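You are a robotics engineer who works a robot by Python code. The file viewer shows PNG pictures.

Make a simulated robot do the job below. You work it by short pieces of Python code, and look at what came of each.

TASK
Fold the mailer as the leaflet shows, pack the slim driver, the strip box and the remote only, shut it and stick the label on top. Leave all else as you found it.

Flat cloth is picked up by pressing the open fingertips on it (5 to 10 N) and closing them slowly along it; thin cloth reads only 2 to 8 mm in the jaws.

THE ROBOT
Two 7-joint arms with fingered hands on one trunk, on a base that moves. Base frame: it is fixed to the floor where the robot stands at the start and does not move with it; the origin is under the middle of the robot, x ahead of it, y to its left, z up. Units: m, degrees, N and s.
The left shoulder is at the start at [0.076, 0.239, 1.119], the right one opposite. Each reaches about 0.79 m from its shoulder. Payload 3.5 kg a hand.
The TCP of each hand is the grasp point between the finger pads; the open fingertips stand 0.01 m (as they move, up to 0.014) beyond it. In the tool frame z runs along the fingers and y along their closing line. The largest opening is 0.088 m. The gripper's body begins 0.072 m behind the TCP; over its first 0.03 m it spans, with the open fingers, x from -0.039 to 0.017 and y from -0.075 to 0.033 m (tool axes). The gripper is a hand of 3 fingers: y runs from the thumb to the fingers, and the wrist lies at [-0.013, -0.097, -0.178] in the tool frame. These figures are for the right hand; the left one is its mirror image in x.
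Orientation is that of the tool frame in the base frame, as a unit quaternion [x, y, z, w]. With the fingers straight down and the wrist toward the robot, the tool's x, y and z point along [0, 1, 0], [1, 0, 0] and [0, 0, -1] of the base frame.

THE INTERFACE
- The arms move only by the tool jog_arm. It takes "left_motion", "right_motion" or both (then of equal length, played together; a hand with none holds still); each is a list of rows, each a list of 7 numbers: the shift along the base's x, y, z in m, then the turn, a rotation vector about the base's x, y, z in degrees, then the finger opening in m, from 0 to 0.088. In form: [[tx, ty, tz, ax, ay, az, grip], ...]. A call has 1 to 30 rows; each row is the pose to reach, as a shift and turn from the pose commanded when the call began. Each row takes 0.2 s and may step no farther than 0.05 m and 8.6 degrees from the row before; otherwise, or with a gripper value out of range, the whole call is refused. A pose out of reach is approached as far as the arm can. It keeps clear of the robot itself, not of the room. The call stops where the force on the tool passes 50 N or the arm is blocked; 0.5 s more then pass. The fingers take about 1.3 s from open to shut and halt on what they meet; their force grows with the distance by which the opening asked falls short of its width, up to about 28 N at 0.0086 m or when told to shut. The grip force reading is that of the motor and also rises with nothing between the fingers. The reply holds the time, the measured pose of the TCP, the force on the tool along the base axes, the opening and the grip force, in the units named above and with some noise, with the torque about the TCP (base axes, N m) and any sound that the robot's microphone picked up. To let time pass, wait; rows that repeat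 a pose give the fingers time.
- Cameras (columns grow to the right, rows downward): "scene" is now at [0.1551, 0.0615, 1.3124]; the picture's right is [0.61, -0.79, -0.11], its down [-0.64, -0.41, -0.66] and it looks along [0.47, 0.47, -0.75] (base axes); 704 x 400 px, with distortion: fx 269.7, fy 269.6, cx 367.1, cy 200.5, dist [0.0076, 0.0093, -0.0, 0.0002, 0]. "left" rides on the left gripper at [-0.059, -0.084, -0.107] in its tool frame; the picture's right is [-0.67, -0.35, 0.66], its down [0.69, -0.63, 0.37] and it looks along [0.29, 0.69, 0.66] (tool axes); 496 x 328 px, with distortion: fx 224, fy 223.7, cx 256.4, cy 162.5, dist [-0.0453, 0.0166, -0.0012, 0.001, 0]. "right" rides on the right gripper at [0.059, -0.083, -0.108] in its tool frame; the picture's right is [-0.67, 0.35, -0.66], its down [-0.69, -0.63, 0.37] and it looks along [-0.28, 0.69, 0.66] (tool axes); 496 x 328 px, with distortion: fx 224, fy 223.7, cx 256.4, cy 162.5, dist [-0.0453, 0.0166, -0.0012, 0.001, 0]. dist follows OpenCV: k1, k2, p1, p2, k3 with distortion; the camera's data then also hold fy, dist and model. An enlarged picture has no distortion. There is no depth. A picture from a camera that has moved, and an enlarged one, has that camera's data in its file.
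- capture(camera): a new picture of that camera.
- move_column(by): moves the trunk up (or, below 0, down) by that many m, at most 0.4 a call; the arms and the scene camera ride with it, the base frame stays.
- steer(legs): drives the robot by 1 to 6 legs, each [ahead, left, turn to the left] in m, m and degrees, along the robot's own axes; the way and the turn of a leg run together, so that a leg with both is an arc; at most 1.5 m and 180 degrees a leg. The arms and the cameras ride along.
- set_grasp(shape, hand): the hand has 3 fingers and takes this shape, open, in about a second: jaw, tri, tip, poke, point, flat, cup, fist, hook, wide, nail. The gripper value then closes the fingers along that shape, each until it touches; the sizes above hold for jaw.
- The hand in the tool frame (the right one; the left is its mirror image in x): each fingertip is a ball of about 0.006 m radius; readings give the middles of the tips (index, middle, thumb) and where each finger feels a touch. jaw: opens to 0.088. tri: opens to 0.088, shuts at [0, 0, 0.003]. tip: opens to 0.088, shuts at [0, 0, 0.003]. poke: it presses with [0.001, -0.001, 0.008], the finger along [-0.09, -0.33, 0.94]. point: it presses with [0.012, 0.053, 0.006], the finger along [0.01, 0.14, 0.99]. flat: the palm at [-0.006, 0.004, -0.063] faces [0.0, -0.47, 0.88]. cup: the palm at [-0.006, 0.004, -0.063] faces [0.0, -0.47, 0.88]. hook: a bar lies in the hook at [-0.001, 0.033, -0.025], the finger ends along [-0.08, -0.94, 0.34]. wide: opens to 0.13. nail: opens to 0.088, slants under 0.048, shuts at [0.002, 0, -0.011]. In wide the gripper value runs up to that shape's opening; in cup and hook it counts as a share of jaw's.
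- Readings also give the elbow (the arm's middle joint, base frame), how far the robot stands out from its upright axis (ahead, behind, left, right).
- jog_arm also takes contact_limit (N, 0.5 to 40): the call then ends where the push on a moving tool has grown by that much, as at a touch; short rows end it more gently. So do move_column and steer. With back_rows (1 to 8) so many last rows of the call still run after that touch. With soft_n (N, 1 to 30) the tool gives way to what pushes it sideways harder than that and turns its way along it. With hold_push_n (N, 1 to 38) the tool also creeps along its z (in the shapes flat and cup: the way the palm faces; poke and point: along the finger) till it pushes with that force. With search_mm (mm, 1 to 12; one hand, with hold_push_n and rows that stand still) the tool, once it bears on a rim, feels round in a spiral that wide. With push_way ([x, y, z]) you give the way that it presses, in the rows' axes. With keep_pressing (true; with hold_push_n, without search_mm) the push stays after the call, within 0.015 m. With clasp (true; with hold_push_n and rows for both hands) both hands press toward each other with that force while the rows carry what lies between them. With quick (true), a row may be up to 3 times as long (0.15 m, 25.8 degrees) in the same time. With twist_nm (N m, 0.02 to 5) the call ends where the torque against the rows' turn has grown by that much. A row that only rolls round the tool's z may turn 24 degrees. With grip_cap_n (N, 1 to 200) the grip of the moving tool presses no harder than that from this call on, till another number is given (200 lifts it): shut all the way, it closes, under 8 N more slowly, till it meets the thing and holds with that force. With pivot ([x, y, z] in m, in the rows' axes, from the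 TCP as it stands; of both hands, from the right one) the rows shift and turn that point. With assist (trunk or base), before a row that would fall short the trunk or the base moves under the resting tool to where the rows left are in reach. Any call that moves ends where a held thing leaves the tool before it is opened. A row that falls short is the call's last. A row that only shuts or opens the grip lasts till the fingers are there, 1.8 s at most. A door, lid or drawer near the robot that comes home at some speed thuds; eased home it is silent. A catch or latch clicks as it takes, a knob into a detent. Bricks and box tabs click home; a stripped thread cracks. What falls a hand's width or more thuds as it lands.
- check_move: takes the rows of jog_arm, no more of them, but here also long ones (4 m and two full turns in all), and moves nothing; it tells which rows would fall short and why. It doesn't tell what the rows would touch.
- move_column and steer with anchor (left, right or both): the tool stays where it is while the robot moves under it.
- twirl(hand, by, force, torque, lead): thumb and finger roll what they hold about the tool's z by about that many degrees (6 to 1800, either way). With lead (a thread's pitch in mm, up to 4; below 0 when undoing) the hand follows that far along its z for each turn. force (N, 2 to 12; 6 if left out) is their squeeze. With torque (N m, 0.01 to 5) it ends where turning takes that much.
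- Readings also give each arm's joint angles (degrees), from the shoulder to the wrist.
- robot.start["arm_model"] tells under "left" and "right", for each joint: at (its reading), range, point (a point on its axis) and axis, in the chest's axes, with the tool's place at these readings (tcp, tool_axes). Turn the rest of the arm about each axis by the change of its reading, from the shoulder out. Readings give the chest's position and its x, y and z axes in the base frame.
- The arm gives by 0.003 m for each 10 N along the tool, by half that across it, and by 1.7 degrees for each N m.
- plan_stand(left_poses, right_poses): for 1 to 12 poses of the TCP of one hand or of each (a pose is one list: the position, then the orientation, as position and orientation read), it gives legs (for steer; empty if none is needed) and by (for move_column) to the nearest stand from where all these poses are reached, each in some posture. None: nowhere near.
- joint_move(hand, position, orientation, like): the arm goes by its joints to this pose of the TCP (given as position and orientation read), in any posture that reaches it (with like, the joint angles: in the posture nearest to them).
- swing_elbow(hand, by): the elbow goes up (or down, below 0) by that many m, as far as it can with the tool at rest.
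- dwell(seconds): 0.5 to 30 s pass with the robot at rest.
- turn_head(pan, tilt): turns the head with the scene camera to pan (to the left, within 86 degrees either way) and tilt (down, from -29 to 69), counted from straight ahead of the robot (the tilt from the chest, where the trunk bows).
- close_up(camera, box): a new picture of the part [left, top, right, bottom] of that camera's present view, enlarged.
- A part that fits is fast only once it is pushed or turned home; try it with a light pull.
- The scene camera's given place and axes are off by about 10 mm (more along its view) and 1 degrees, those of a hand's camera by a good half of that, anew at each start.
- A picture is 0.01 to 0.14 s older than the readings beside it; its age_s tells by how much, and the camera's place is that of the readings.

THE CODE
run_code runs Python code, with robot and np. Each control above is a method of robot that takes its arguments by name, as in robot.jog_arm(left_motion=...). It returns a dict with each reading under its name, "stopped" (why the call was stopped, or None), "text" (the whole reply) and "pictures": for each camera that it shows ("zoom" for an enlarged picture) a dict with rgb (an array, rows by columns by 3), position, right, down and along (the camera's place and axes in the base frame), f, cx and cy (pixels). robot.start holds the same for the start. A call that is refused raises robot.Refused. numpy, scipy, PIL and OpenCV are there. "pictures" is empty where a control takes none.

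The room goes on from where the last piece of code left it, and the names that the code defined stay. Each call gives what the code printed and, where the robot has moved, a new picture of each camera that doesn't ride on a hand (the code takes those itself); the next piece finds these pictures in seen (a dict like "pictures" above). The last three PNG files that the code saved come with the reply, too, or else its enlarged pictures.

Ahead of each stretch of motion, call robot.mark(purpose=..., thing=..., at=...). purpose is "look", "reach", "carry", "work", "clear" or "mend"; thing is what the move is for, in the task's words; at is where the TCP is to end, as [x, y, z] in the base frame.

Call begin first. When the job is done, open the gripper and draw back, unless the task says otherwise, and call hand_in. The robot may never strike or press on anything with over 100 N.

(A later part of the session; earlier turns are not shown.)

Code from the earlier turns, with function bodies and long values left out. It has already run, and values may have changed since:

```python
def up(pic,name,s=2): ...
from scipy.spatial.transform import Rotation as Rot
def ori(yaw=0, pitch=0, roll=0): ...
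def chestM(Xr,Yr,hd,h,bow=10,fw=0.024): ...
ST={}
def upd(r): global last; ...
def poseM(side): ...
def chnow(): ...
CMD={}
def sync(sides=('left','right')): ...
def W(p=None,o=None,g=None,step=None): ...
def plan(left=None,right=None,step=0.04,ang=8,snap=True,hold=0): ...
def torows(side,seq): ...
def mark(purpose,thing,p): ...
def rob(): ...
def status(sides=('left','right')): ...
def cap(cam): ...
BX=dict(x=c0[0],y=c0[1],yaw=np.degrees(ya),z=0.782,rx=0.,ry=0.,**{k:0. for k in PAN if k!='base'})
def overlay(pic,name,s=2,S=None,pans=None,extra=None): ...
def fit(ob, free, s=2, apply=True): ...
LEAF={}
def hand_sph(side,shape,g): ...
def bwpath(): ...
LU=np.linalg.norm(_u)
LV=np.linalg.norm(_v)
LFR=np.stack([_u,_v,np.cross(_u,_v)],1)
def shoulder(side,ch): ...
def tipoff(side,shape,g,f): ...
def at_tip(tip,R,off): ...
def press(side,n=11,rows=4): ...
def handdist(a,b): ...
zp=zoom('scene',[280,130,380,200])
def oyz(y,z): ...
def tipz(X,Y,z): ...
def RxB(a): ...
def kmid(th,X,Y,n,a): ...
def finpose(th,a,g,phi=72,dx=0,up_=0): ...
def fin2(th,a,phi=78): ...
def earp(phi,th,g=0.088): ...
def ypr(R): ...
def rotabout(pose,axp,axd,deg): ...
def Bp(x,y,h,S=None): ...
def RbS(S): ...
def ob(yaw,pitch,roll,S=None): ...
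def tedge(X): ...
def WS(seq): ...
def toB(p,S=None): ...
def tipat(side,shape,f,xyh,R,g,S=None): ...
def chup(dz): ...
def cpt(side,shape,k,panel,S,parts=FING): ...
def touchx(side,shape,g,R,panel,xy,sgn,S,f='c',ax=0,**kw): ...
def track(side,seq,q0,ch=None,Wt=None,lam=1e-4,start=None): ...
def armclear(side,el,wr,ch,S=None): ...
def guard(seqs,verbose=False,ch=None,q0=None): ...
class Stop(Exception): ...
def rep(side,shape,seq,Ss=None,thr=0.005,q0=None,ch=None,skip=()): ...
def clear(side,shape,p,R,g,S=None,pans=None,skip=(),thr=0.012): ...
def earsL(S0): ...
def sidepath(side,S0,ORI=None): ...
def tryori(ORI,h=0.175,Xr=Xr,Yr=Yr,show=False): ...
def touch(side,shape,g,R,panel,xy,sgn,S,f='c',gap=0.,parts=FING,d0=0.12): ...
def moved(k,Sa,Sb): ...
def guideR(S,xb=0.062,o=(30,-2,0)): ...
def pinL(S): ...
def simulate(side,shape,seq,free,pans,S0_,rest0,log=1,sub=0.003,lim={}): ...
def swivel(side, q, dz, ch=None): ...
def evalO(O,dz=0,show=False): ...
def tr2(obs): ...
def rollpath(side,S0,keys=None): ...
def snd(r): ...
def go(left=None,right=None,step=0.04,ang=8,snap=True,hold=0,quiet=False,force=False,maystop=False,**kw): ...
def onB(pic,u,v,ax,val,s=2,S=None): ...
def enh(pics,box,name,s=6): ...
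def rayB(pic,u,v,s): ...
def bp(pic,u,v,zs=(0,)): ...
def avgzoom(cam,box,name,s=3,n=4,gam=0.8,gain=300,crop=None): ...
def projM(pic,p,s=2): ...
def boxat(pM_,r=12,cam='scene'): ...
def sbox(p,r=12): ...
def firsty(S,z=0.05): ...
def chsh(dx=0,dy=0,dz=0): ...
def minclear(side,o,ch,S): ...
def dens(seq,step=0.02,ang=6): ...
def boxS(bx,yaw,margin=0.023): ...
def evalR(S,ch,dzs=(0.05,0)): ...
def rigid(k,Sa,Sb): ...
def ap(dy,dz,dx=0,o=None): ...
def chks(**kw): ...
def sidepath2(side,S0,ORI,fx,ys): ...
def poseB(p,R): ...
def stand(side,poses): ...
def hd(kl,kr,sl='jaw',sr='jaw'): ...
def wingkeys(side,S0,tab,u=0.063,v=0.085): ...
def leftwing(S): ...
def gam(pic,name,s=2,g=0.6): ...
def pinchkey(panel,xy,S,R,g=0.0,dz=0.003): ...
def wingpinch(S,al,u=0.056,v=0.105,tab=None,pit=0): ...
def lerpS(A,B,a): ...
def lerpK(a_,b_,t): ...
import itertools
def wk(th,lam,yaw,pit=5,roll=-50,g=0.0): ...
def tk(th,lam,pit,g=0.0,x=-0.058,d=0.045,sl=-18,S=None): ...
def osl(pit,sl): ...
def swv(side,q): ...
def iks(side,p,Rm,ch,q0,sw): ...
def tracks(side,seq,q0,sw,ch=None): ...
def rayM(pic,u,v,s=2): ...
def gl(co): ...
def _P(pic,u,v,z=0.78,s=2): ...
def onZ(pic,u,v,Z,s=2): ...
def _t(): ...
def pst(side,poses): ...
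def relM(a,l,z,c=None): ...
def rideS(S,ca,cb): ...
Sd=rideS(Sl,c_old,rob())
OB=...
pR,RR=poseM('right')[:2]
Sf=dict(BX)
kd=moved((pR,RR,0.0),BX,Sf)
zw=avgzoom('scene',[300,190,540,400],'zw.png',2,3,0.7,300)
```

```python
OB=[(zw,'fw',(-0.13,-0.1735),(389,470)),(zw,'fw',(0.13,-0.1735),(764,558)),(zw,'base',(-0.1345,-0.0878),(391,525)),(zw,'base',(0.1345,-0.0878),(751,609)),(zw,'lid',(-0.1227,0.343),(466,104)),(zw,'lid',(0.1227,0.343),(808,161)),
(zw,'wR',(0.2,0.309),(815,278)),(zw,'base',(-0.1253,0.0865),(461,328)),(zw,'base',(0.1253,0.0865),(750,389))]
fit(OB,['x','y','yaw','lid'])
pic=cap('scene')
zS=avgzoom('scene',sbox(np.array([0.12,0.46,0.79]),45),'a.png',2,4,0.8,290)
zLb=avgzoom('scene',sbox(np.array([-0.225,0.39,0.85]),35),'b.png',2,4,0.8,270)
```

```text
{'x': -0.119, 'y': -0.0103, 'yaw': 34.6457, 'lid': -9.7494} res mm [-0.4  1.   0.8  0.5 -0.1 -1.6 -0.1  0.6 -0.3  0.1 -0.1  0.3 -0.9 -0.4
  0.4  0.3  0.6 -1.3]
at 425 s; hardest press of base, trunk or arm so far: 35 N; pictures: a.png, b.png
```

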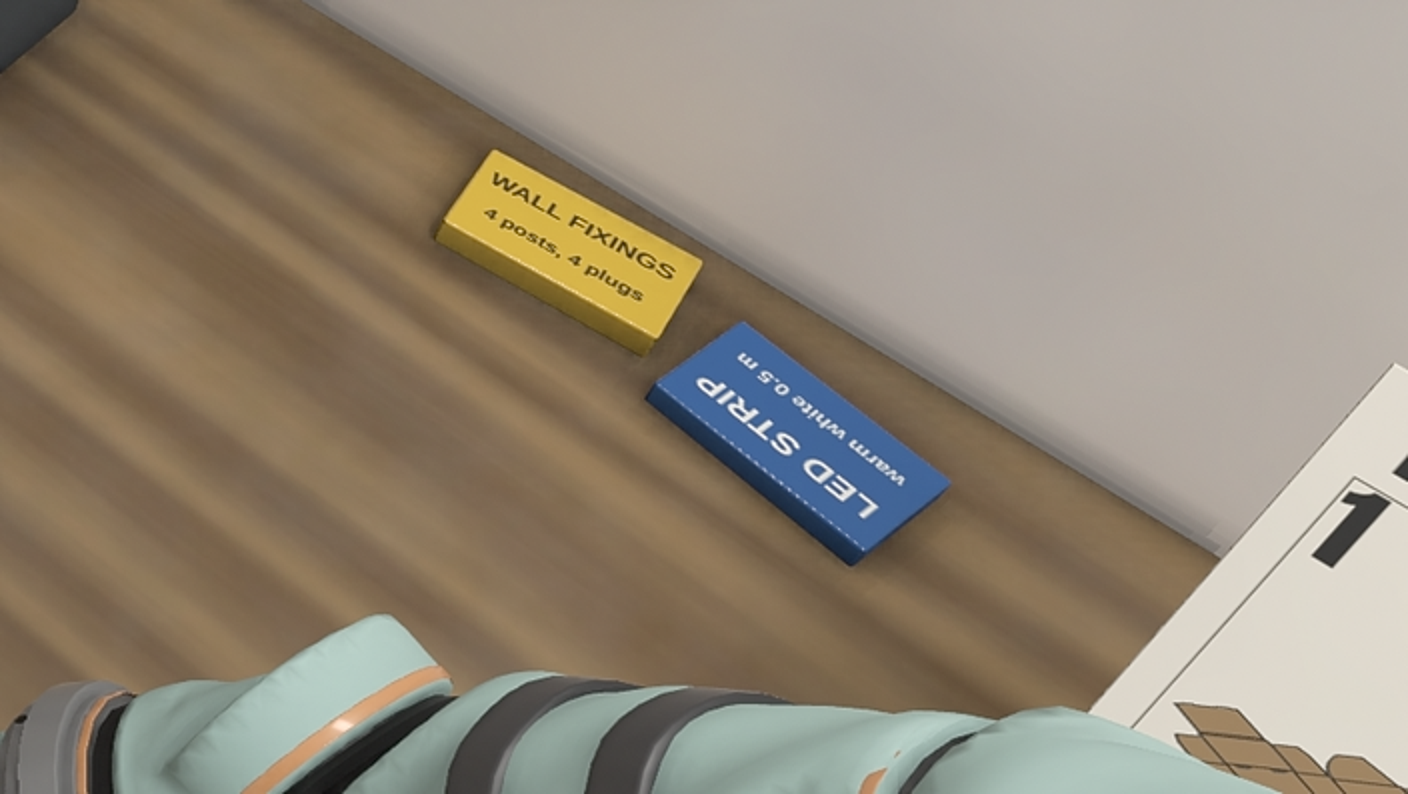

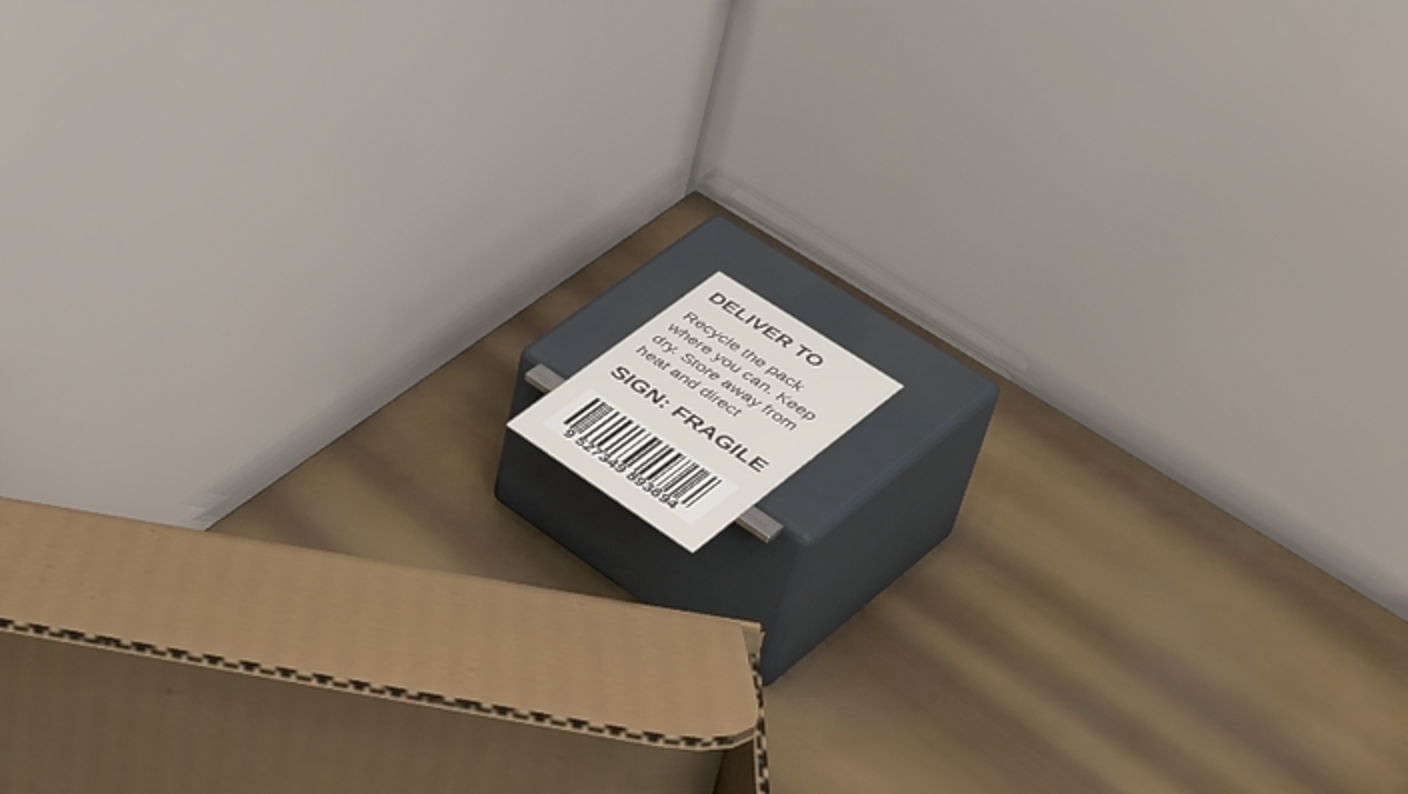

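```python
def _t():
    print('strip bottom',onZ(zS,647,400,0.78).round(4),onZ(zS,852,567,0.78).round(4))
    for h in (0.793,0.795,0.797):
        T=np.array([onZ(zS,u,v,h) for u,v in [(655,382),(864,552),(951,484),(745,321)]]); print(h,T[:,:2].round(4).tolist(),T.mean(0).round(4),np.linalg.norm(T[1]-T[0]).round(4),np.linalg.norm(T[2]-T[1]).round(4),np.degrees(np.arctan2(*(T[1]-T[0]+T[2]-T[3])[[1,0]])).round(1))
    print('yellow',[onZ(zS,u,v,0.797)[:2].round(4) for u,v in [(443,219),(656,339),(703,262),(495,149)]],onZ(zS,645,356,0.78).round(4))
    print('table back',[onZ(zS,u,v,0.78)[:2].round(4) for u,v in [(305,3),(800,300),(1215,555)]],onZ(zLb,696,190,0.78).round(4))
    for a,b in zip([(506,426),(694,552),(904,386),(720,271)],[(329,412),(585,451),(719,210),(482,179)]):
        print('label',tr2([(zLb,*a),(zp,*b)]))
    print('printer',tr2([(zLb,497,497),(zp,364,521)]),onZ(zLb,497,497,0.78),onZ(zp,364,521,0.78))
_t()
```

```text
strip bottom [0.1032 0.4504 0.78  ] [0.1854 0.4345 0.78  ]
0.793 [[0.1021, 0.4482], [0.185, 0.4317], [0.1957, 0.4849], [0.1135, 0.5027]] [0.1491 0.4669 0.793 ] 0.0845 0.0543 -11.7
0.795 [[0.1021, 0.4462], [0.1848, 0.4298], [0.1955, 0.4829], [0.1136, 0.5006]] [0.149  0.4649 0.795 ] 0.0843 0.0542 -11.7
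0.797 [[0.1022, 0.4443], [0.1846, 0.4279], [0.1953, 0.4808], [0.1136, 0.4985]] [0.1489 0.4629 0.797 ] 0.0841 0.054 -11.7
yellow [array([0.0097, 0.4585]), array([0.0938, 0.4643]), array([0.0903, 0.5151]), array([0.0067, 0.5095])] [0.0938 0.4701 0.78  ]
table back [array([-0.0943,  0.5459]), array([0.1241, 0.5432]), array([0.2736, 0.5385])] [-0.334   0.5506  0.78  ]
label (array([-0.261 ,  0.3219,  0.8565]), [0.0005, 0.0005])
label (array([-0.1883,  0.3279,  0.8495]), [0.0006, 0.0006])
label (array([-0.1856,  0.4418,  0.8506]), [0.0005, 0.0005])
label (array([-0.2627,  0.444 ,  0.85  ]), [0.0009, 0.0009])
printer (array([-0.2813,  0.3586,  0.7805]), [0.001, 0.001]) [-0.2808  0.3597  0.78  ] [-0.2823  0.3584  0.78  ]
at 425 s; hardest press of base, trunk or arm so far: 35 N; pictures: none, as the robot has not moved
```

```python
def cm(side,keys):
    t=robot.check_move(**{side+'_motion':torows(side,keys)})['text']; return t.split('\n')[0]
for pit,roll in ((4,0),(4,12),(12,0)):
    kg=(np.array([0.149,0.463,0.789]),ori(-12,pit,roll),0.07)
    print(cm('right',[(CMD['right'][0]+np.array([0,0,0.1]),CMD['right'][1],0.04),(np.array([0.1,0.2,1.0]),ori(30,5,0),0.06),kg])); print(pst('right',[kg[:2]]))
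```

```text
right hand would fall short: row 3 (row 3: the arm is stretched; short by 0.159 m and 19.0 degrees; the last pose is in reach with the trunk moved by -0.3 m; with assist the robot looks for a place from which the rows are in reach)
(array([ 0.204, -0.273, 35.32 ]), -0.3, 'legs: [[0.075, -0.075, 0.0]]\nby: -0.3')
right hand would fall short: row 3 (row 3: the arm is stretched; short by 0.154 m and 20.0 degrees; the last pose is in reach with the trunk moved by -0.3 m; with assist the robot looks for a place from which the rows are in reach)
(array([ 0.143, -0.316, 35.32 ]), -0.3, 'legs: [[0.075, 0.0, 0.0]]\nby: -0.3')
right hand would fall short: row 3 (row 3: the arm is stretched; short by 0.154 m and 19.0 degrees; the last pose is in reach with the trunk moved by -0.3 m; with assist the robot looks for a place from which the rows are in reach)
(array([ 0.186, -0.378, 35.32 ]), -0.4, 'legs: []\nby: -0.4')
at 425 s; hardest press of base, trunk or arm so far: 35 N; pictures: scene
```

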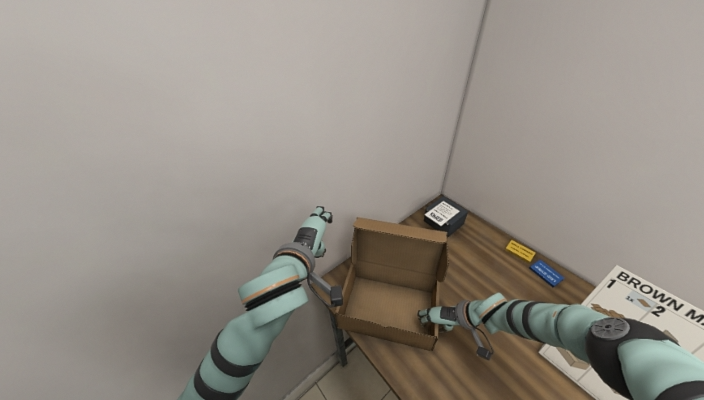

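```python
print(LEAF,LU,LV)
CAMT={'right':(np.array([0.059,-0.083,-0.108]),np.array([-0.67,0.35,-0.66]),np.array([-0.69,-0.63,0.37]),np.array([-0.28,0.69,0.66])),
      'left':(np.array([-0.059,-0.084,-0.107]),np.array([-0.67,-0.35,0.66]),np.array([0.69,-0.63,0.37]),np.array([0.29,0.69,0.66]))}
def vis(side,p,R,g,T):
    c0,rt,dn,al=CAMT[side]; Pn,Rn,Nn=hand_sph(side,'jaw',g); m=~np.isin(Nn,['cam']); Pn,Rn=Pn[m],Rn[m]; out=[]
    for t in T:
        tt=R.T@(t-p)-c0; z=tt@al
        if z<0.02: out.append(None); continue
        u,v=256+224*(tt@rt)/z,162+224*(tt@dn)/z
        if not(5<u<490 and 5<v<323): out.append(None); continue
        d=tt/np.linalg.norm(tt); s=(Pn-c0)@d; dist=np.linalg.norm(Pn-c0-s[:,None]*d,axis=1)-Rn
        if (dist[s>0.02]<0.002).any(): out.append(None); continue
        a=(p+R@c0-LEAF['BL'])@LFR; b=(t-LEAF['BL'])@LFR
        if a[2]*b[2]<0:
            x=a+(b-a)*a[2]/(a[2]-b[2])
            if -0.003<x[0]<LU and 0<x[1]<LV: out.append(None); continue
        out.append((int(u),int(v)))
    return out
TG=[np.array([x,y,0.79]) for x in (0.38,0.5,0.62,0.75) for y in (0.41,0.5)]
def _t():
    res=[]; Rg=ori(-12,4,0)
    for x,y,z,yaw,pit,roll in itertools.product((0.08,0.13),(0.38,0.44),(0.87,0.93),(-12,-25,-40),(-10,5,20),(0,-15,-30,-45)):
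        p=np.array([x,y,z]); R=ori(yaw,pit,roll); v=vis('right',p,R,0.07,TG); n=sum(k is not None for k in v)
        res.append((-n,round(np.degrees(Rot.from_matrix(R@Rg.T).magnitude())),x,y,z,yaw,pit,roll,v))
    res.sort(key=lambda a:a[:2])
    for k in res[:10]: print(k)
_t()
```

```text
{'TL': array([0.2355, 0.3477, 1.0462]), 'TR': array([0.648 , 0.3249, 1.0511]), 'BL': array([0.2345, 0.2079, 0.7801])} 0.41316485217397697 0.30066427545376473
(-8, 41, 0.13, 0.38, 0.93, -40, 20, -30, [(209, 224), (210, 177), (231, 231), (230, 193), (245, 235), (244, 203), (255, 238), (254, 211)])
(-8, 47, 0.08, 0.38, 0.93, -25, 5, -45, [(208, 218), (223, 178), (222, 230), (234, 196), (232, 238), (241, 208), (240, 244), (247, 218)])
(-8, 47, 0.13, 0.38, 0.93, -25, 5, -45, [(200, 212), (217, 168), (217, 226), (230, 189), (229, 235), (238, 204), (237, 242), (245, 215)])
(-8, 50, 0.08, 0.44, 0.93, -25, -10, -45, [(224, 214), (241, 174), (241, 219), (255, 186), (253, 222), (265, 194), (263, 224), (272, 201)])
(-8, 50, 0.13, 0.44, 0.93, -25, -10, -45, [(214, 211), (234, 167), (235, 217), (250, 181), (249, 221), (261, 191), (259, 224), (270, 198)])
(-8, 52, 0.08, 0.38, 0.87, -40, 20, -45, [(219, 216), (227, 173), (228, 224), (233, 188), (234, 229), (238, 199), (238, 233), (242, 207)])
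(-8, 52, 0.08, 0.38, 0.93, -40, 20, -45, [(190, 213), (199, 170), (204, 221), (211, 186), (214, 227), (219, 197), (221, 231), (225, 205)])
(-8, 52, 0.08, 0.44, 0.87, -40, 5, -45, [(239, 216), (249, 172), (251, 216), (259, 180), (259, 215), (265, 186), (265, 215), (270, 190)])
(-8, 52, 0.08, 0.44, 0.93, -40, 5, -45, [(211, 209), (222, 166), (228, 210), (237, 176), (240, 210), (247, 182), (249, 211), (254, 186)])
(-8, 52, 0.08, 0.44, 0.93, -40, 20, -45, [(183, 245), (193, 198), (199, 247), (206, 209), (210, 248), (216, 216), (218, 249), (223, 222)])
at 425 s; hardest press of base, trunk or arm so far: 35 N; pictures: none, as the robot has not moved
```

```python
kc=CMD['right']
KR=[(kc[0]+np.array([0.004,-0.003,0.05]),ori(115,6,-3),0.04),(kc[0]+np.array([0.016,-0.004,0.10]),ori(106,5,-2),0.045),(np.array([0.08,0.08,0.97]),ori(70,5,-3),0.055),(np.array([0.115,0.17,1.01]),ori(30,8,-6),0.065),(np.array([0.12,0.25,1.02]),ori(0,10,-12),0.07)]
DR=dens([kc]+KR,0.04,12); rep('right','jaw',DR,thr=0.012)
h_=rob()[2]
KL=[(relM(0.39,0.25,1.05),ori(h_+2,22,0),0.05),(relM(0.33,0.28,0.93),ori(h_,5,0),0.05)]
DL=dens([CMD['left']]+KL,0.04,12); rep('left','jaw',DL,thr=0.03)
print(chks(left=WS(KL),right=WS(KR))); print(guard(plan(WS(KL),WS(KR),0.035,8),True))
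```

```text
0 [0.005 0.036 0.807] g0.036 [  57   18 -121   40   11   34   39]  el [0.25 0.   1.2 ] palm/eFR:7.5 thumb/sR:5.9 ttip/sR:9.8 palm/sR:3.9 thumb/tR:5.9 palm/tR:1.1 palm/iR:1.1 
1 [0.007 0.035 0.832] g0.038 [  61   24 -120   53   14   27   41]  el [0.26 0.03 1.23] ttip/sR:11.5 
2 [0.009 0.033 0.857] g0.040 [  65   29 -120   62   16   21   43]  el [0.27 0.04 1.26]  
3 [0.015 0.033 0.882] g0.042 [  67   34 -118   73   20   13   46]  el [0.29 0.06 1.28]  
4 [0.021 0.032 0.907] g0.045 [  69   39 -116   81   23    5   49]  el [0.31 0.07 1.3 ]  
5 [0.035 0.044 0.923] g0.048 [  66   46 -108   89   26   -6   52]  el [0.35 0.07 1.3 ]  
6 [0.05  0.056 0.939] g0.050 [  61   51 -101   96   28  -17   57]  el [0.38 0.07 1.29]  
7 [0.065 0.068 0.954] g0.052 [ 56  56 -94 101  28 -27  64]  el [0.41 0.07 1.29]  
8 [0.08 0.08 0.97] g0.055 [ 53  59 -88 106  28 -37  72]  el [0.43 0.06 1.29]  
9 [0.089 0.103 0.98 ] g0.058 [ 51  60 -84 107  29 -46  81]  el [0.44 0.06 1.29]  
10 [0.098 0.125 0.99 ] g0.060 [ 49  60 -81 108  31 -56  89]  el [0.44 0.06 1.29]  
11 [0.106 0.148 1.   ] g0.062 [ 49  60 -78 107  34 -65  97]  el [0.44 0.06 1.28]  
12 [0.115 0.17  1.01 ] g0.065 [ 49  59 -75 106  38 -74 104]  el [0.44 0.06 1.28]  
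13 [0.117 0.197 1.013] g0.067 [ 50  55 -74 100  43 -83 109]  el [0.42 0.06 1.28]  
14 [0.118 0.223 1.017] g0.068 [ 52  51 -72  93  48 -92 114]  el [0.39 0.06 1.27]  
15 [0.12 0.25 1.02] g0.070 [ 54  46 -70  83  52 -99 119]  el [0.37 0.06 1.27]  
0 [-0.205 -0.135  1.15 ] g0.050 [  0  13 -21 136  -1 -78  53]  el [-0.08 -0.52  1.08]  
1 [-0.214 -0.153  1.125] g0.050 [ -3  17 -19 136   4 -77  52]  el [-0.08 -0.54  1.08]  
2 [-0.224 -0.17   1.1  ] g0.050 [ -6  20 -17 135   8 -74  52]  el [-0.09 -0.57  1.08]  
3 [-0.234 -0.187  1.075] g0.050 [ -8  23 -15 133  12 -72  51]  el [-0.1  -0.59  1.09]  
4 [-0.243 -0.204  1.05 ] g0.050 [-10  27 -14 131  16 -69  50]  el [-0.1  -0.61  1.1 ]  
5 [-0.241 -0.22   1.02 ] g0.050 [-13  28 -14 128  18 -68  49]  el [-0.1  -0.62  1.1 ]  
6 [-0.238 -0.237  0.99 ] g0.050 [-14  30 -15 125  20 -66  49]  el [-0.1  -0.63  1.11]  
7 [-0.235 -0.254  0.96 ] g0.050 [-15  32 -15 122  22 -64  48]  el [-0.1  -0.64  1.11]  
8 [-0.233 -0.27   0.93 ] g0.050 [-16  33 -16 118  24 -62  46]  el [-0.11 -0.65  1.12]  
every row is in reach
guard left {'wall': np.float64(0.121), 'counter': np.float64(0.582), 'table': np.float64(0.333), 'leaf': np.float64(0.676), 'box': np.float64(0.271)} err 0.000 q end [-16.  33. -16. 118.  24. -62.  46.] q2 15.0 33.0 q4 118.0 136.0 |q6| 62.0 78.0 el [-0.11 -0.65  1.12]
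guard right {'wall': np.float64(0.4), 'counter': np.float64(0.411), 'table': np.float64(0.161), 'leaf': np.float64(0.185), 'box': np.float64(0.08)} err 0.000 q end [ 54.  46. -70.  83.  52. -99. 119.] q2 24.0 60.0 q4 53.0 108.0 |q6| 4.0 99.0 el [0.37 0.06 1.27]
True
at 425 s; hardest press of base, trunk or arm so far: 35 N; pictures: scene
```

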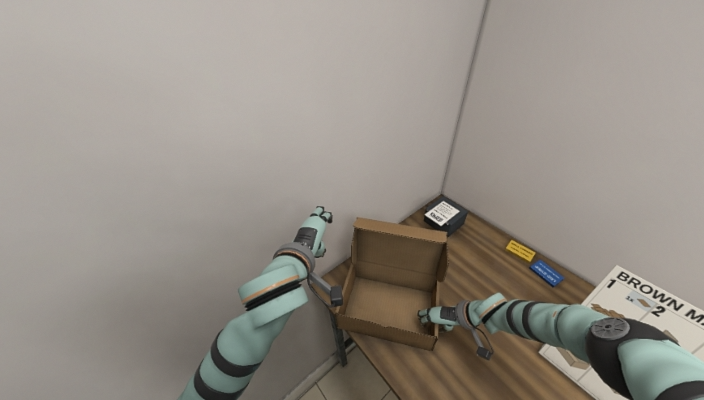

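```python
mark('reach','strip box',np.array([0.149,0.463,0.789]))
r=go(left=WS(KL),right=WS(KR),step=0.035,ang=8)
r=upd(robot.move_column(by=-0.2,anchor='right')); sync(); print(r['stopped']); status(['left','right'])
def chinfo():
    c=chnow(); h=np.radians(rob()[2]); f=np.array([-np.sin(h),np.cos(h)])
    print('chest z %.3f fwd %.3f bow %.1f'%(c[0][2],(c[0][:2]-rob()[:2])@f,np.degrees(np.arcsin(-c[1][2,0]))),'shR',shoulder('right',c).round(3),'shL',shoulder('left',c).round(3),ST.get('trunk travel left (down, up)'),ST.get('hardest press of base, trunk or arm so far'),'swv',round(swv('left',ST['left_joint angles'])),round(swv('right',ST['right_joint angles'])))
chinfo()
```

```text
t 429.6 stopped: None
left p [-0.2339 -0.2722  0.9301] ypr [35.4  5.2  0.2] F [-0.7 -0.6  1.1] w 0.0476 gf 0.0 el [-0.11 -0.65  1.12] q [-17  32 -16 119  23 -62  46]
right p [0.1195 0.2508 1.0209] ypr [  0.2  10.1 -12.2] F [-0.3  0.1 -0.1] w 0.0677 gf 0.1 el [0.37 0.06 1.27] q [ 54  46 -69  84  52 -99 118]
None
t 433.3 stopped: None
left p [-0.2334 -0.2711  0.7306] ypr [35.5  5.1  0. ] F [ 0.7 -0.1  0.4] w 0.0476 gf 0.0 el [-0.07 -0.64  0.91] q [-19  25  -9 125  23 -63  37]
right p [0.1195 0.2513 1.022 ] ypr [  0.2  10.1 -12.2] F [0.  0.3 0.3] w 0.0677 gf 0.1 el [0.39 0.11 1.16] q [  72   64  -56  108   87 -131  127]
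chest z 1.167 fwd 0.008 bow 6.9 shR [ 0.355 -0.2    1.162] shL [-0.038 -0.477  1.162] [-0.243, 0.212] 35 N swv 33 86
at 433 s; hardest press of base, trunk or arm so far: 35 N; pictures: scene
```

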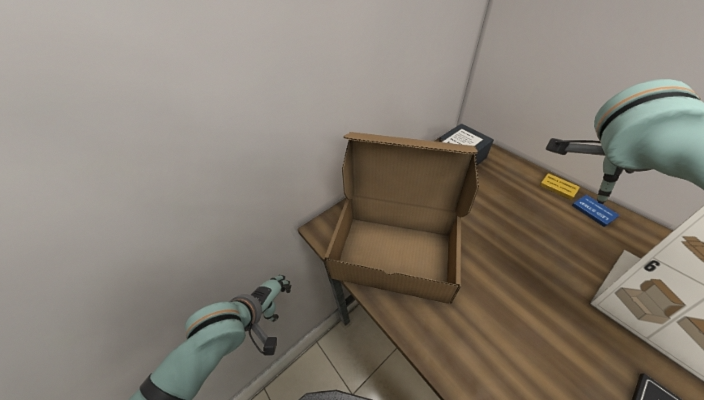

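```python
def chAt(z,c=None):
    c=rob() if c is None else c; d=max(0,1.267-z); return chestM(c[0],c[1],c[2],z-1.1218,bow=69*d,fw=-0.029+0.37*d)
def _t():
    q0=np.array(ST['right_joint angles']); k0=CMD['right']
    for z in (1.08,1.03,0.99):
        ch=chAt(z); print('chest',z,shoulder('right',ch).round(3))
        for nm,k in [('look1',(np.array([0.13,0.38,0.93]),ori(-38,15,-30),0.07)),('look2',(np.array([0.14,0.38,0.93]),ori(-25,10,-42),0.07)),('look3',(np.array([0.15,0.36,0.92]),ori(-40,25,-25),0.07)),('grasp',(np.array([0.149,0.463,0.789]),ori(-12,4,0),0.07)),('grasp10',(np.array([0.149,0.463,0.789]),ori(-12,4,10),0.07))]:
            o=iks('right',k[0],k[1],ch,np.array([70,30,-56,50,70,-90,120.]),75)
            print(' ',nm,o[0].round(),round(o[2],4),'sw-dist',np.linalg.norm(o[3]-shoulder('right',ch)).round(3),'wr',o[3].round(2),{a:round(float(b),3) for a,b in armclear('right',o[1],o[3],ch).items() if b<0.08},sum(v is not None for v in vis('right',*k,TG)),clear('right','jaw',*k,thr=0.03))
_t()
```

```text
chest 1.08 [ 0.336 -0.174  1.071]
  look1 [  88.   36.  -51.   40.   73. -148.  123.] 0.0 sw-dist 0.591 wr [-0.01  0.31  1.06] {} 7 {}
  look2 [  86.   37.  -51.   43.   70. -146.  105.] 0.0 sw-dist 0.587 wr [-0.    0.31  1.06] {} 6 {}
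  look3 [  80.   46.  -55.   66.  103. -179.  163.] 0.0001 sw-dist 0.542 wr [0.02 0.26 1.03] {} 7 {}
  grasp [ 69.  50. -48.  48.  56. -76.  87.] 0.0 sw-dist 0.574 wr [0.14 0.35 0.96] {'leaf': 0.002} 0 {('mid', 'table'): 17.1, ('itip', 'table'): 2.1, ('thumb', 'table'): 14.2, ('mtip', 'table'): 2.1, ('ttip', 'table'): -3.7, ('index', 'table'): 17.1}
  grasp10 [ 64.  55. -46.  55.  56. -68.  91.] 0.0 sw-dist 0.56 wr [0.17 0.35 0.95] {'leaf': -0.019} 0 {('mid', 'table'): 15.1, ('itip', 'table'): 3.0, ('thumb', 'table'): 14.0, ('mtip', 'table'): 0.6, ('ttip', 'table'): -3.6, ('index', 'table'): 17.7, ('wrist', 'LEAF'): 16.8}
chest 1.03 [ 0.326 -0.16   1.019]
  look1 [  95.   46.  -59.   52.  114. -179.  153.] 0.0001 sw-dist 0.575 wr [-0.01  0.31  1.06] {} 7 {}
  look2 [  91.   45.  -52.   55.  101. -176.  131.] 0.0 sw-dist 0.57 wr [-0.    0.31  1.06] {} 6 {}
  look3 [ 100.   57.  -80.   75.  130. -179.  175.] 0.0001 sw-dist 0.523 wr [0.02 0.26 1.03] {} 7 {}
  grasp [ 72.  59. -47.  62.  63. -86.  93.] 0.0 sw-dist 0.549 wr [0.14 0.35 0.96] {'leaf': -0.014} 0 {('mid', 'table'): 17.1, ('itip', 'table'): 2.1, ('thumb', 'table'): 14.2, ('mtip', 'table'): 2.1, ('ttip', 'table'): -3.7, ('index', 'table'): 17.1}
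  grasp10 [ 67.  63. -44.  68.  63. -77.  96.] 0.0 sw-dist 0.535 wr [0.17 0.35 0.95] {'leaf': -0.027} 0 {('mid', 'table'): 15.1, ('itip', 'table'): 3.0, ('thumb', 'table'): 14.0, ('mtip', 'table'): 0.6, ('ttip', 'table'): -3.6, ('index', 'table'): 17.7, ('wrist', 'LEAF'): 16.8}
chest 0.99 [ 0.318 -0.148  0.977]
  look1 [ 110.   53.  -79.   59.  134. -179.  160.] 0.0001 sw-dist 0.566 wr [-0.    0.31  1.06] {} 7 {}
  look2 [ 107.   54.  -75.   61.  129. -179.  143.] 0.0001 sw-dist 0.56 wr [-0.    0.31  1.06] {} 6 {}
  look3 [ 113.   62.  -91.   80.  139. -179.  177.] 0.0001 sw-dist 0.511 wr [0.02 0.26 1.03] {} 7 {}
  grasp [ 76.  65. -46.  70.  69. -93.  97.] 0.0 sw-dist 0.533 wr [0.14 0.35 0.96] {'leaf': -0.022} 0 {('mid', 'table'): 17.1, ('itip', 'table'): 2.1, ('thumb', 'table'): 14.2, ('mtip', 'table'): 2.1, ('ttip', 'table'): -3.7, ('index', 'table'): 17.1}
  grasp10 [ 71.  69. -43.  75.  68. -83.  99.] 0.0 sw-dist 0.518 wr [0.17 0.35 0.95] {'leaf': -0.029} 0 {('mid', 'table'): 15.1, ('itip', 'table'): 3.0, ('thumb', 'table'): 14.0, ('mtip', 'table'): 0.6, ('ttip', 'table'): -3.6, ('index', 'table'): 17.7, ('wrist', 'LEAF'): 16.8}
at 433 s; hardest press of base, trunk or arm so far: 35 N; pictures: none, as the robot has not moved
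```

```python
def _t():
    c=rob()
    for dx,hdg,z in ((0,c[2],1.06),(-0.06,c[2],1.08),(-0.06,50,1.12),(-0.03,60,1.14)):
        ch=chAt(z,np.array([c[0]+dx,c[1]-0.003,hdg])); print('stand',dx,hdg,z,shoulder('right',ch).round(3))
        for sw in (10,40,75):
            s=''
            for nm,k in [('g',(np.array([0.149,0.463,0.793]),ori(-12,3,0),0.07)),('g-15',(np.array([0.149,0.463,0.793]),ori(-12,3,-15),0.07)),('look',(np.array([0.14,0.38,0.92]),ori(-25,10,-42),0.07))]:
                o=iks('right',k[0],k[1],ch,np.array([70,30,-56,50,70,-90,120.]),sw)
                a=armclear('right',o[1],o[3],ch); s+=' | %s q4 %.0f q5 %.0f q6 %.0f q7 %.0f e%.3f leaf %.3f tab %.3f'%(nm,o[0][3],o[0][4],o[0][5],o[0][6],o[2],a['leaf'],a['table'])
            print(' sw',sw,s)
_t()
```

```text
stand 0 35.320286056034355 1.06 [ 0.332 -0.171  1.05 ]
 sw 10  | g q4 52 q5 17 q6 -88 q7 64 e0.000 leaf 0.015 tab 0.068 | g-15 q4 35 q5 5 q6 -89 q7 63 e0.000 leaf 0.049 tab 0.107 | look q4 46 q5 79 q6 -226 q7 153 e0.000 leaf 0.134 tab 0.122
 sw 40  | g q4 52 q5 39 q6 -88 q7 77 e0.000 leaf 0.002 tab 0.092 | g-15 q4 35 q5 29 q6 -91 q7 72 e0.000 leaf 0.039 tab 0.120 | look q4 46 q5 97 q6 -212 q7 152 e0.000 leaf 0.114 tab 0.140
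 sw 75  | g q4 52 q5 60 q6 -80 q7 88 e0.000 leaf -0.003 tab 0.127 | g-15 q4 35 q5 55 q6 -87 q7 80 e0.000 leaf 0.034 tab 0.125 | look q4 47 q5 75 q6 -151 q7 109 e0.000 leaf 0.108 tab 0.181
stand -0.06 35.320286056034355 1.08 [ 0.276 -0.177  1.071]
 sw 10  | g q4 54 q5 19 q6 -85 q7 59 e0.000 leaf 0.025 tab 0.073 | g-15 q4 42 q5 7 q6 -87 q7 58 e0.000 leaf 0.058 tab 0.100 | look q4 58 q5 81 q6 -227 q7 149 e0.000 leaf 0.137 tab 0.103
 sw 40  | g q4 54 q5 39 q6 -83 q7 72 e0.000 leaf 0.011 tab 0.099 | g-15 q4 42 q5 30 q6 -89 q7 69 e0.000 leaf 0.045 tab 0.118 | look q4 58 q5 41 q6 -150 q7 92 e0.000 leaf 0.110 tab 0.128
 sw 75  | g q4 55 q5 59 q6 -75 q7 84 e0.000 leaf 0.006 tab 0.127 | g-15 q4 43 q5 55 q6 -84 q7 79 e0.000 leaf 0.039 tab 0.125 | look q4 59 q5 79 q6 -152 q7 112 e0.000 leaf 0.106 tab 0.186
stand -0.06 50 1.12 [ 0.231 -0.155  1.113]
 sw 10  | g q4 62 q5 21 q6 -82 q7 56 e0.000 leaf 0.030 tab 0.078 | g-15 q4 53 q5 10 q6 -87 q7 56 e0.000 leaf 0.061 tab 0.096 | look q4 72 q5 4 q6 -135 q7 67 e0.000 leaf 0.133 tab 0.094
 sw 40  | g q4 61 q5 39 q6 -80 q7 72 e0.000 leaf 0.014 tab 0.111 | g-15 q4 53 q5 32 q6 -89 q7 70 e0.000 leaf 0.043 tab 0.123 | look q4 72 q5 48 q6 -155 q7 98 e0.000 leaf 0.102 tab 0.130
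 sw 75  | g q4 62 q5 57 q6 -70 q7 86 e0.000 leaf 0.008 tab 0.127 | g-15 q4 53 q5 55 q6 -82 q7 83 e0.000 leaf 0.037 tab 0.125 | look q4 72 q5 85 q6 -154 q7 120 e0.000 leaf 0.100 tab 0.206
stand -0.03 60 1.14 [ 0.227 -0.144  1.134]
 sw 10  | g q4 63 q5 19 q6 -80 q7 56 e0.000 leaf 0.030 tab 0.087 | g-15 q4 55 q5 9 q6 -86 q7 57 e0.000 leaf 0.061 tab 0.104 | look q4 74 q5 5 q6 -135 q7 68 e0.000 leaf 0.134 tab 0.100
 sw 40  | g q4 62 q5 37 q6 -78 q7 72 e0.000 leaf 0.014 tab 0.120 | g-15 q4 54 q5 31 q6 -87 q7 71 e0.000 leaf 0.043 tab 0.125 | look q4 62 q5 32 q6 -138 q7 89 e0.000 leaf 0.131 tab 0.168
 sw 75  | g q4 62 q5 55 q6 -69 q7 87 e0.000 leaf 0.008 tab 0.127 | g-15 q4 54 q5 53 q6 -81 q7 85 e0.000 leaf 0.036 tab 0.125 | look q4 62 q5 68 q6 -140 q7 109 e0.000 leaf 0.122 tab 0.208
at 433 s; hardest press of base, trunk or arm so far: 35 N; pictures: none, as the robot has not moved
```

```python
def _t():
    res=[]; ch=chAt(1.07); Rg=ori(-12,3,-15)
    for x,y,z,yaw,pit,roll in itertools.product((0.12,0.17),(0.37,0.42),(0.84,0.88),(-12,-25,-40),(5,20,35),(-15,-30,-45)):
        p=np.array([x,y,z]); R=ori(yaw,pit,roll); v=vis('right',p,R,0.07,TG); n=sum(k is not None for k in v)
        if n<7: continue
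        c=clear('right','jaw',p,R,0.07,thr=0.02)
        if c: continue
        o=iks('right',p,R,ch,np.array([70,30,-56,50,70,-110,100.]),80); a=armclear('right',o[1],o[3],ch)
        if o[2]>0.002 or a['leaf']<0.02: continue
        res.append((round(o[0][5]),round(o[0][3]),round(np.degrees(Rot.from_matrix(R@Rg.T).magnitude())),x,y,z,yaw,pit,roll,n,[k for k in v if k][::3]))
    res.sort(key=lambda a:-a[0])
    for k in res[:14]: print(k)
_t()
```

```text
(-127, 35, 42, 0.17, 0.42, 0.88, -40, 35, -45, 8, [(173, 270), (193, 229), (201, 288)])
(-130, 18, 32, 0.12, 0.37, 0.88, -25, 5, -45, 7, [(229, 214), (251, 191), (260, 216)])
(-145, 36, 38, 0.17, 0.37, 0.84, -40, 20, -45, 8, [(229, 203), (243, 174), (245, 228)])
(-146, 79, 41, 0.17, 0.37, 0.88, -25, 35, -45, 7, [(173, 275), (192, 252), (201, 294)])
(-147, 43, 42, 0.12, 0.37, 0.88, -40, 35, -45, 7, [(184, 241), (198, 213), (207, 240)])
(-151, 47, 32, 0.17, 0.37, 0.88, -25, 5, -45, 8, [(222, 207), (248, 184), (251, 241)])
(-156, 42, 38, 0.17, 0.37, 0.88, -40, 20, -45, 8, [(204, 201), (225, 173), (233, 227)])
(-160, 60, 30, 0.17, 0.37, 0.88, -40, 20, -30, 7, [(228, 212), (245, 181), (266, 204)])
(-160, 60, 42, 0.17, 0.37, 0.88, -40, 35, -45, 8, [(179, 233), (195, 205), (203, 268)])
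at 433 s; hardest press of base, trunk or arm so far: 35 N; pictures: none, as the robot has not moved
```

```python
r=upd(robot.move_column(by=-0.105)); sync(); print(r['stopped']); status(['left','right']); chinfo()
kc=CMD['right']
KR=[(np.array([0.13,0.325,0.895]),ori(-15,19,-28),0.07),(np.array([0.165,0.395,0.872]),ori(-30,28,-44),0.07)]
DR=dens([kc]+KR,0.03,8); rep('right','jaw',DR,thr=0.03); print(chks(right=WS(KR))); print(vis('right',*KR[-1],TG))
```

```text
None
t 435.1 stopped: None
left p [-0.232  -0.2729  0.6256] ypr [35.4  5.2 -0.3] F [-0.2 -0.4 -0.5] w 0.0476 gf 0.0 el [-0.05 -0.63  0.81] q [-21  22  -4 132  24 -61  32]
right p [0.1204 0.2491 0.918 ] ypr [ -0.   10.  -11.9] F [0.  0.3 0.3] w 0.0677 gf 0.0 el [0.39 0.14 1.09] q [  88   75  -66  119   96 -131  137]
chest z 1.054 fwd 0.051 bow 15.2 shR [ 0.331 -0.166  1.043] shL [-0.061 -0.443  1.043] [-0.138, 0.317] 35 N swv 29 96
0 [0.12  0.249 0.918] g0.070 [  88   74  -66  119   96 -131  137]  el [0.39 0.14 1.08]  
1 [0.124 0.274 0.91 ] g0.070 [  89   70  -70  111   96 -137  138]  el [0.37 0.15 1.08]  
2 [0.127 0.3   0.903] g0.070 [  90   66  -73  103   96 -141  138]  el [0.34 0.15 1.07]  
3 [0.13  0.325 0.895] g0.070 [  91   62  -76   94   94 -144  137]  el [0.32 0.15 1.06]  
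4 [0.142 0.348 0.887] g0.070 [  90   58  -77   85   91 -145  133]  el [0.31 0.15 1.05]  
5 [0.153 0.372 0.88 ] g0.070 [  89   54  -78   75   86 -143  126]  el [0.29 0.15 1.04]  
6 [0.165 0.395 0.872] g0.070 [  89   49  -81   62   79 -138  118]  el [0.26 0.15 1.03]  
every row is in reach
[(192, 262), (202, 205), (204, 279), (211, 231), (212, 289), (217, 249), (218, 297), None]
at 435 s; hardest press of base, trunk or arm so far: 35 N; pictures: scene
```

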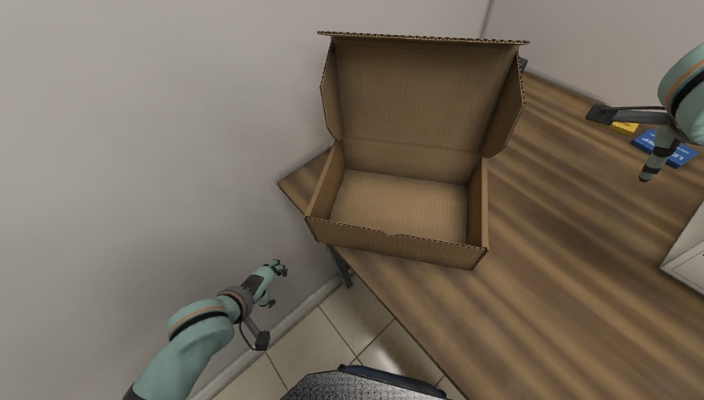

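```python
r=upd(robot.turn_head(pan=-22,tilt=20))
r=go(right=WS(KR),step=0.03,ang=7)
pr=cap('right'); gam(pr,'r.png',3,0.7); pic=cap('scene'); up(pic,'s.png',2)
```

```text
t 438.5 stopped: None
right p [0.1638 0.3978 0.8703] ypr [-30.4  28.2 -44.1] F [ 0.8  0.4 -0.1] w 0.0677 gf 0.0 el [0.26 0.14 1.03] q [  89   50  -80   62   79 -139  117]
  resync right [-0.0012  0.0028 -0.0017]
at 439 s; hardest press of base, trunk or arm so far: 35 N; pictures: scene, r.png, s.png
```

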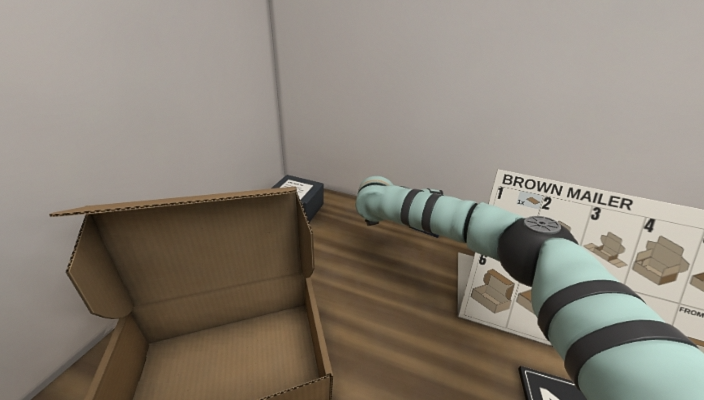

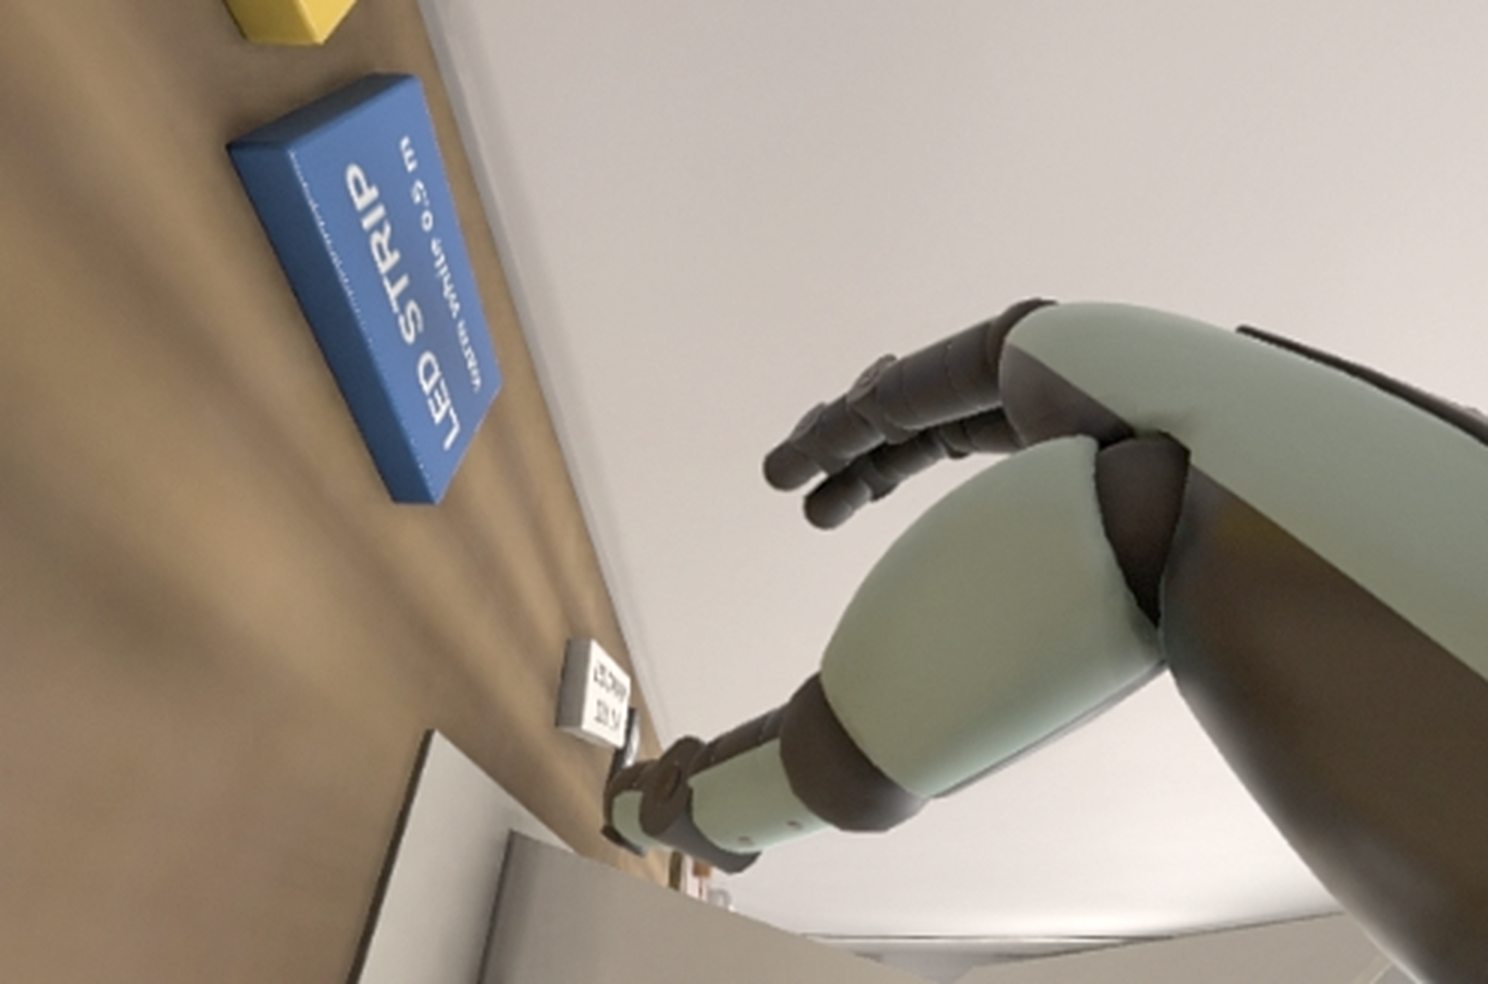

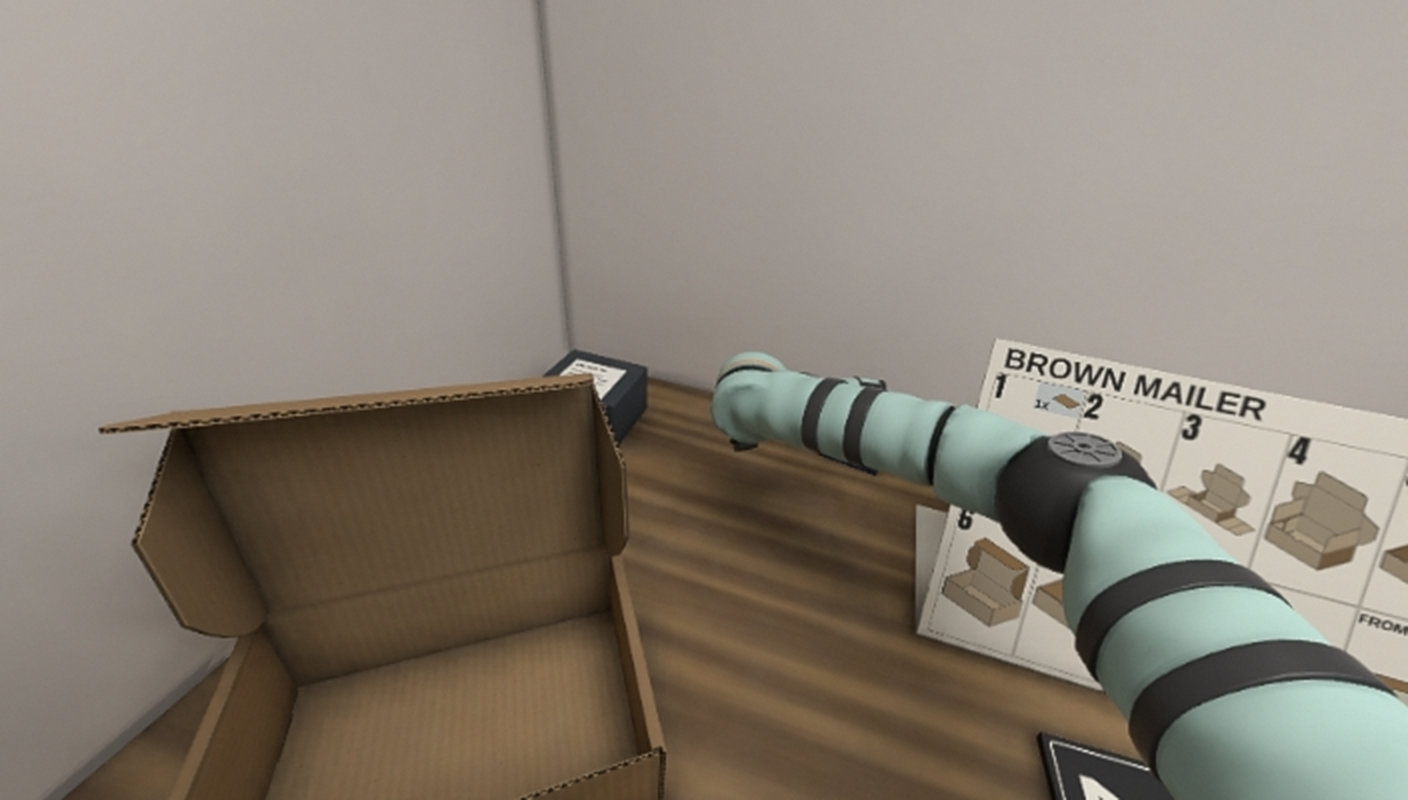

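```python
zH=avgzoom('right',[165,200,265,300],'a.png',3,6,0.7,290)
zT=avgzoom('right',[50,5,200,180],'b.png',2,3,0.7,290)
```

```text
at 439 s; hardest press of base, trunk or arm so far: 35 N; pictures: a.png, b.png
```

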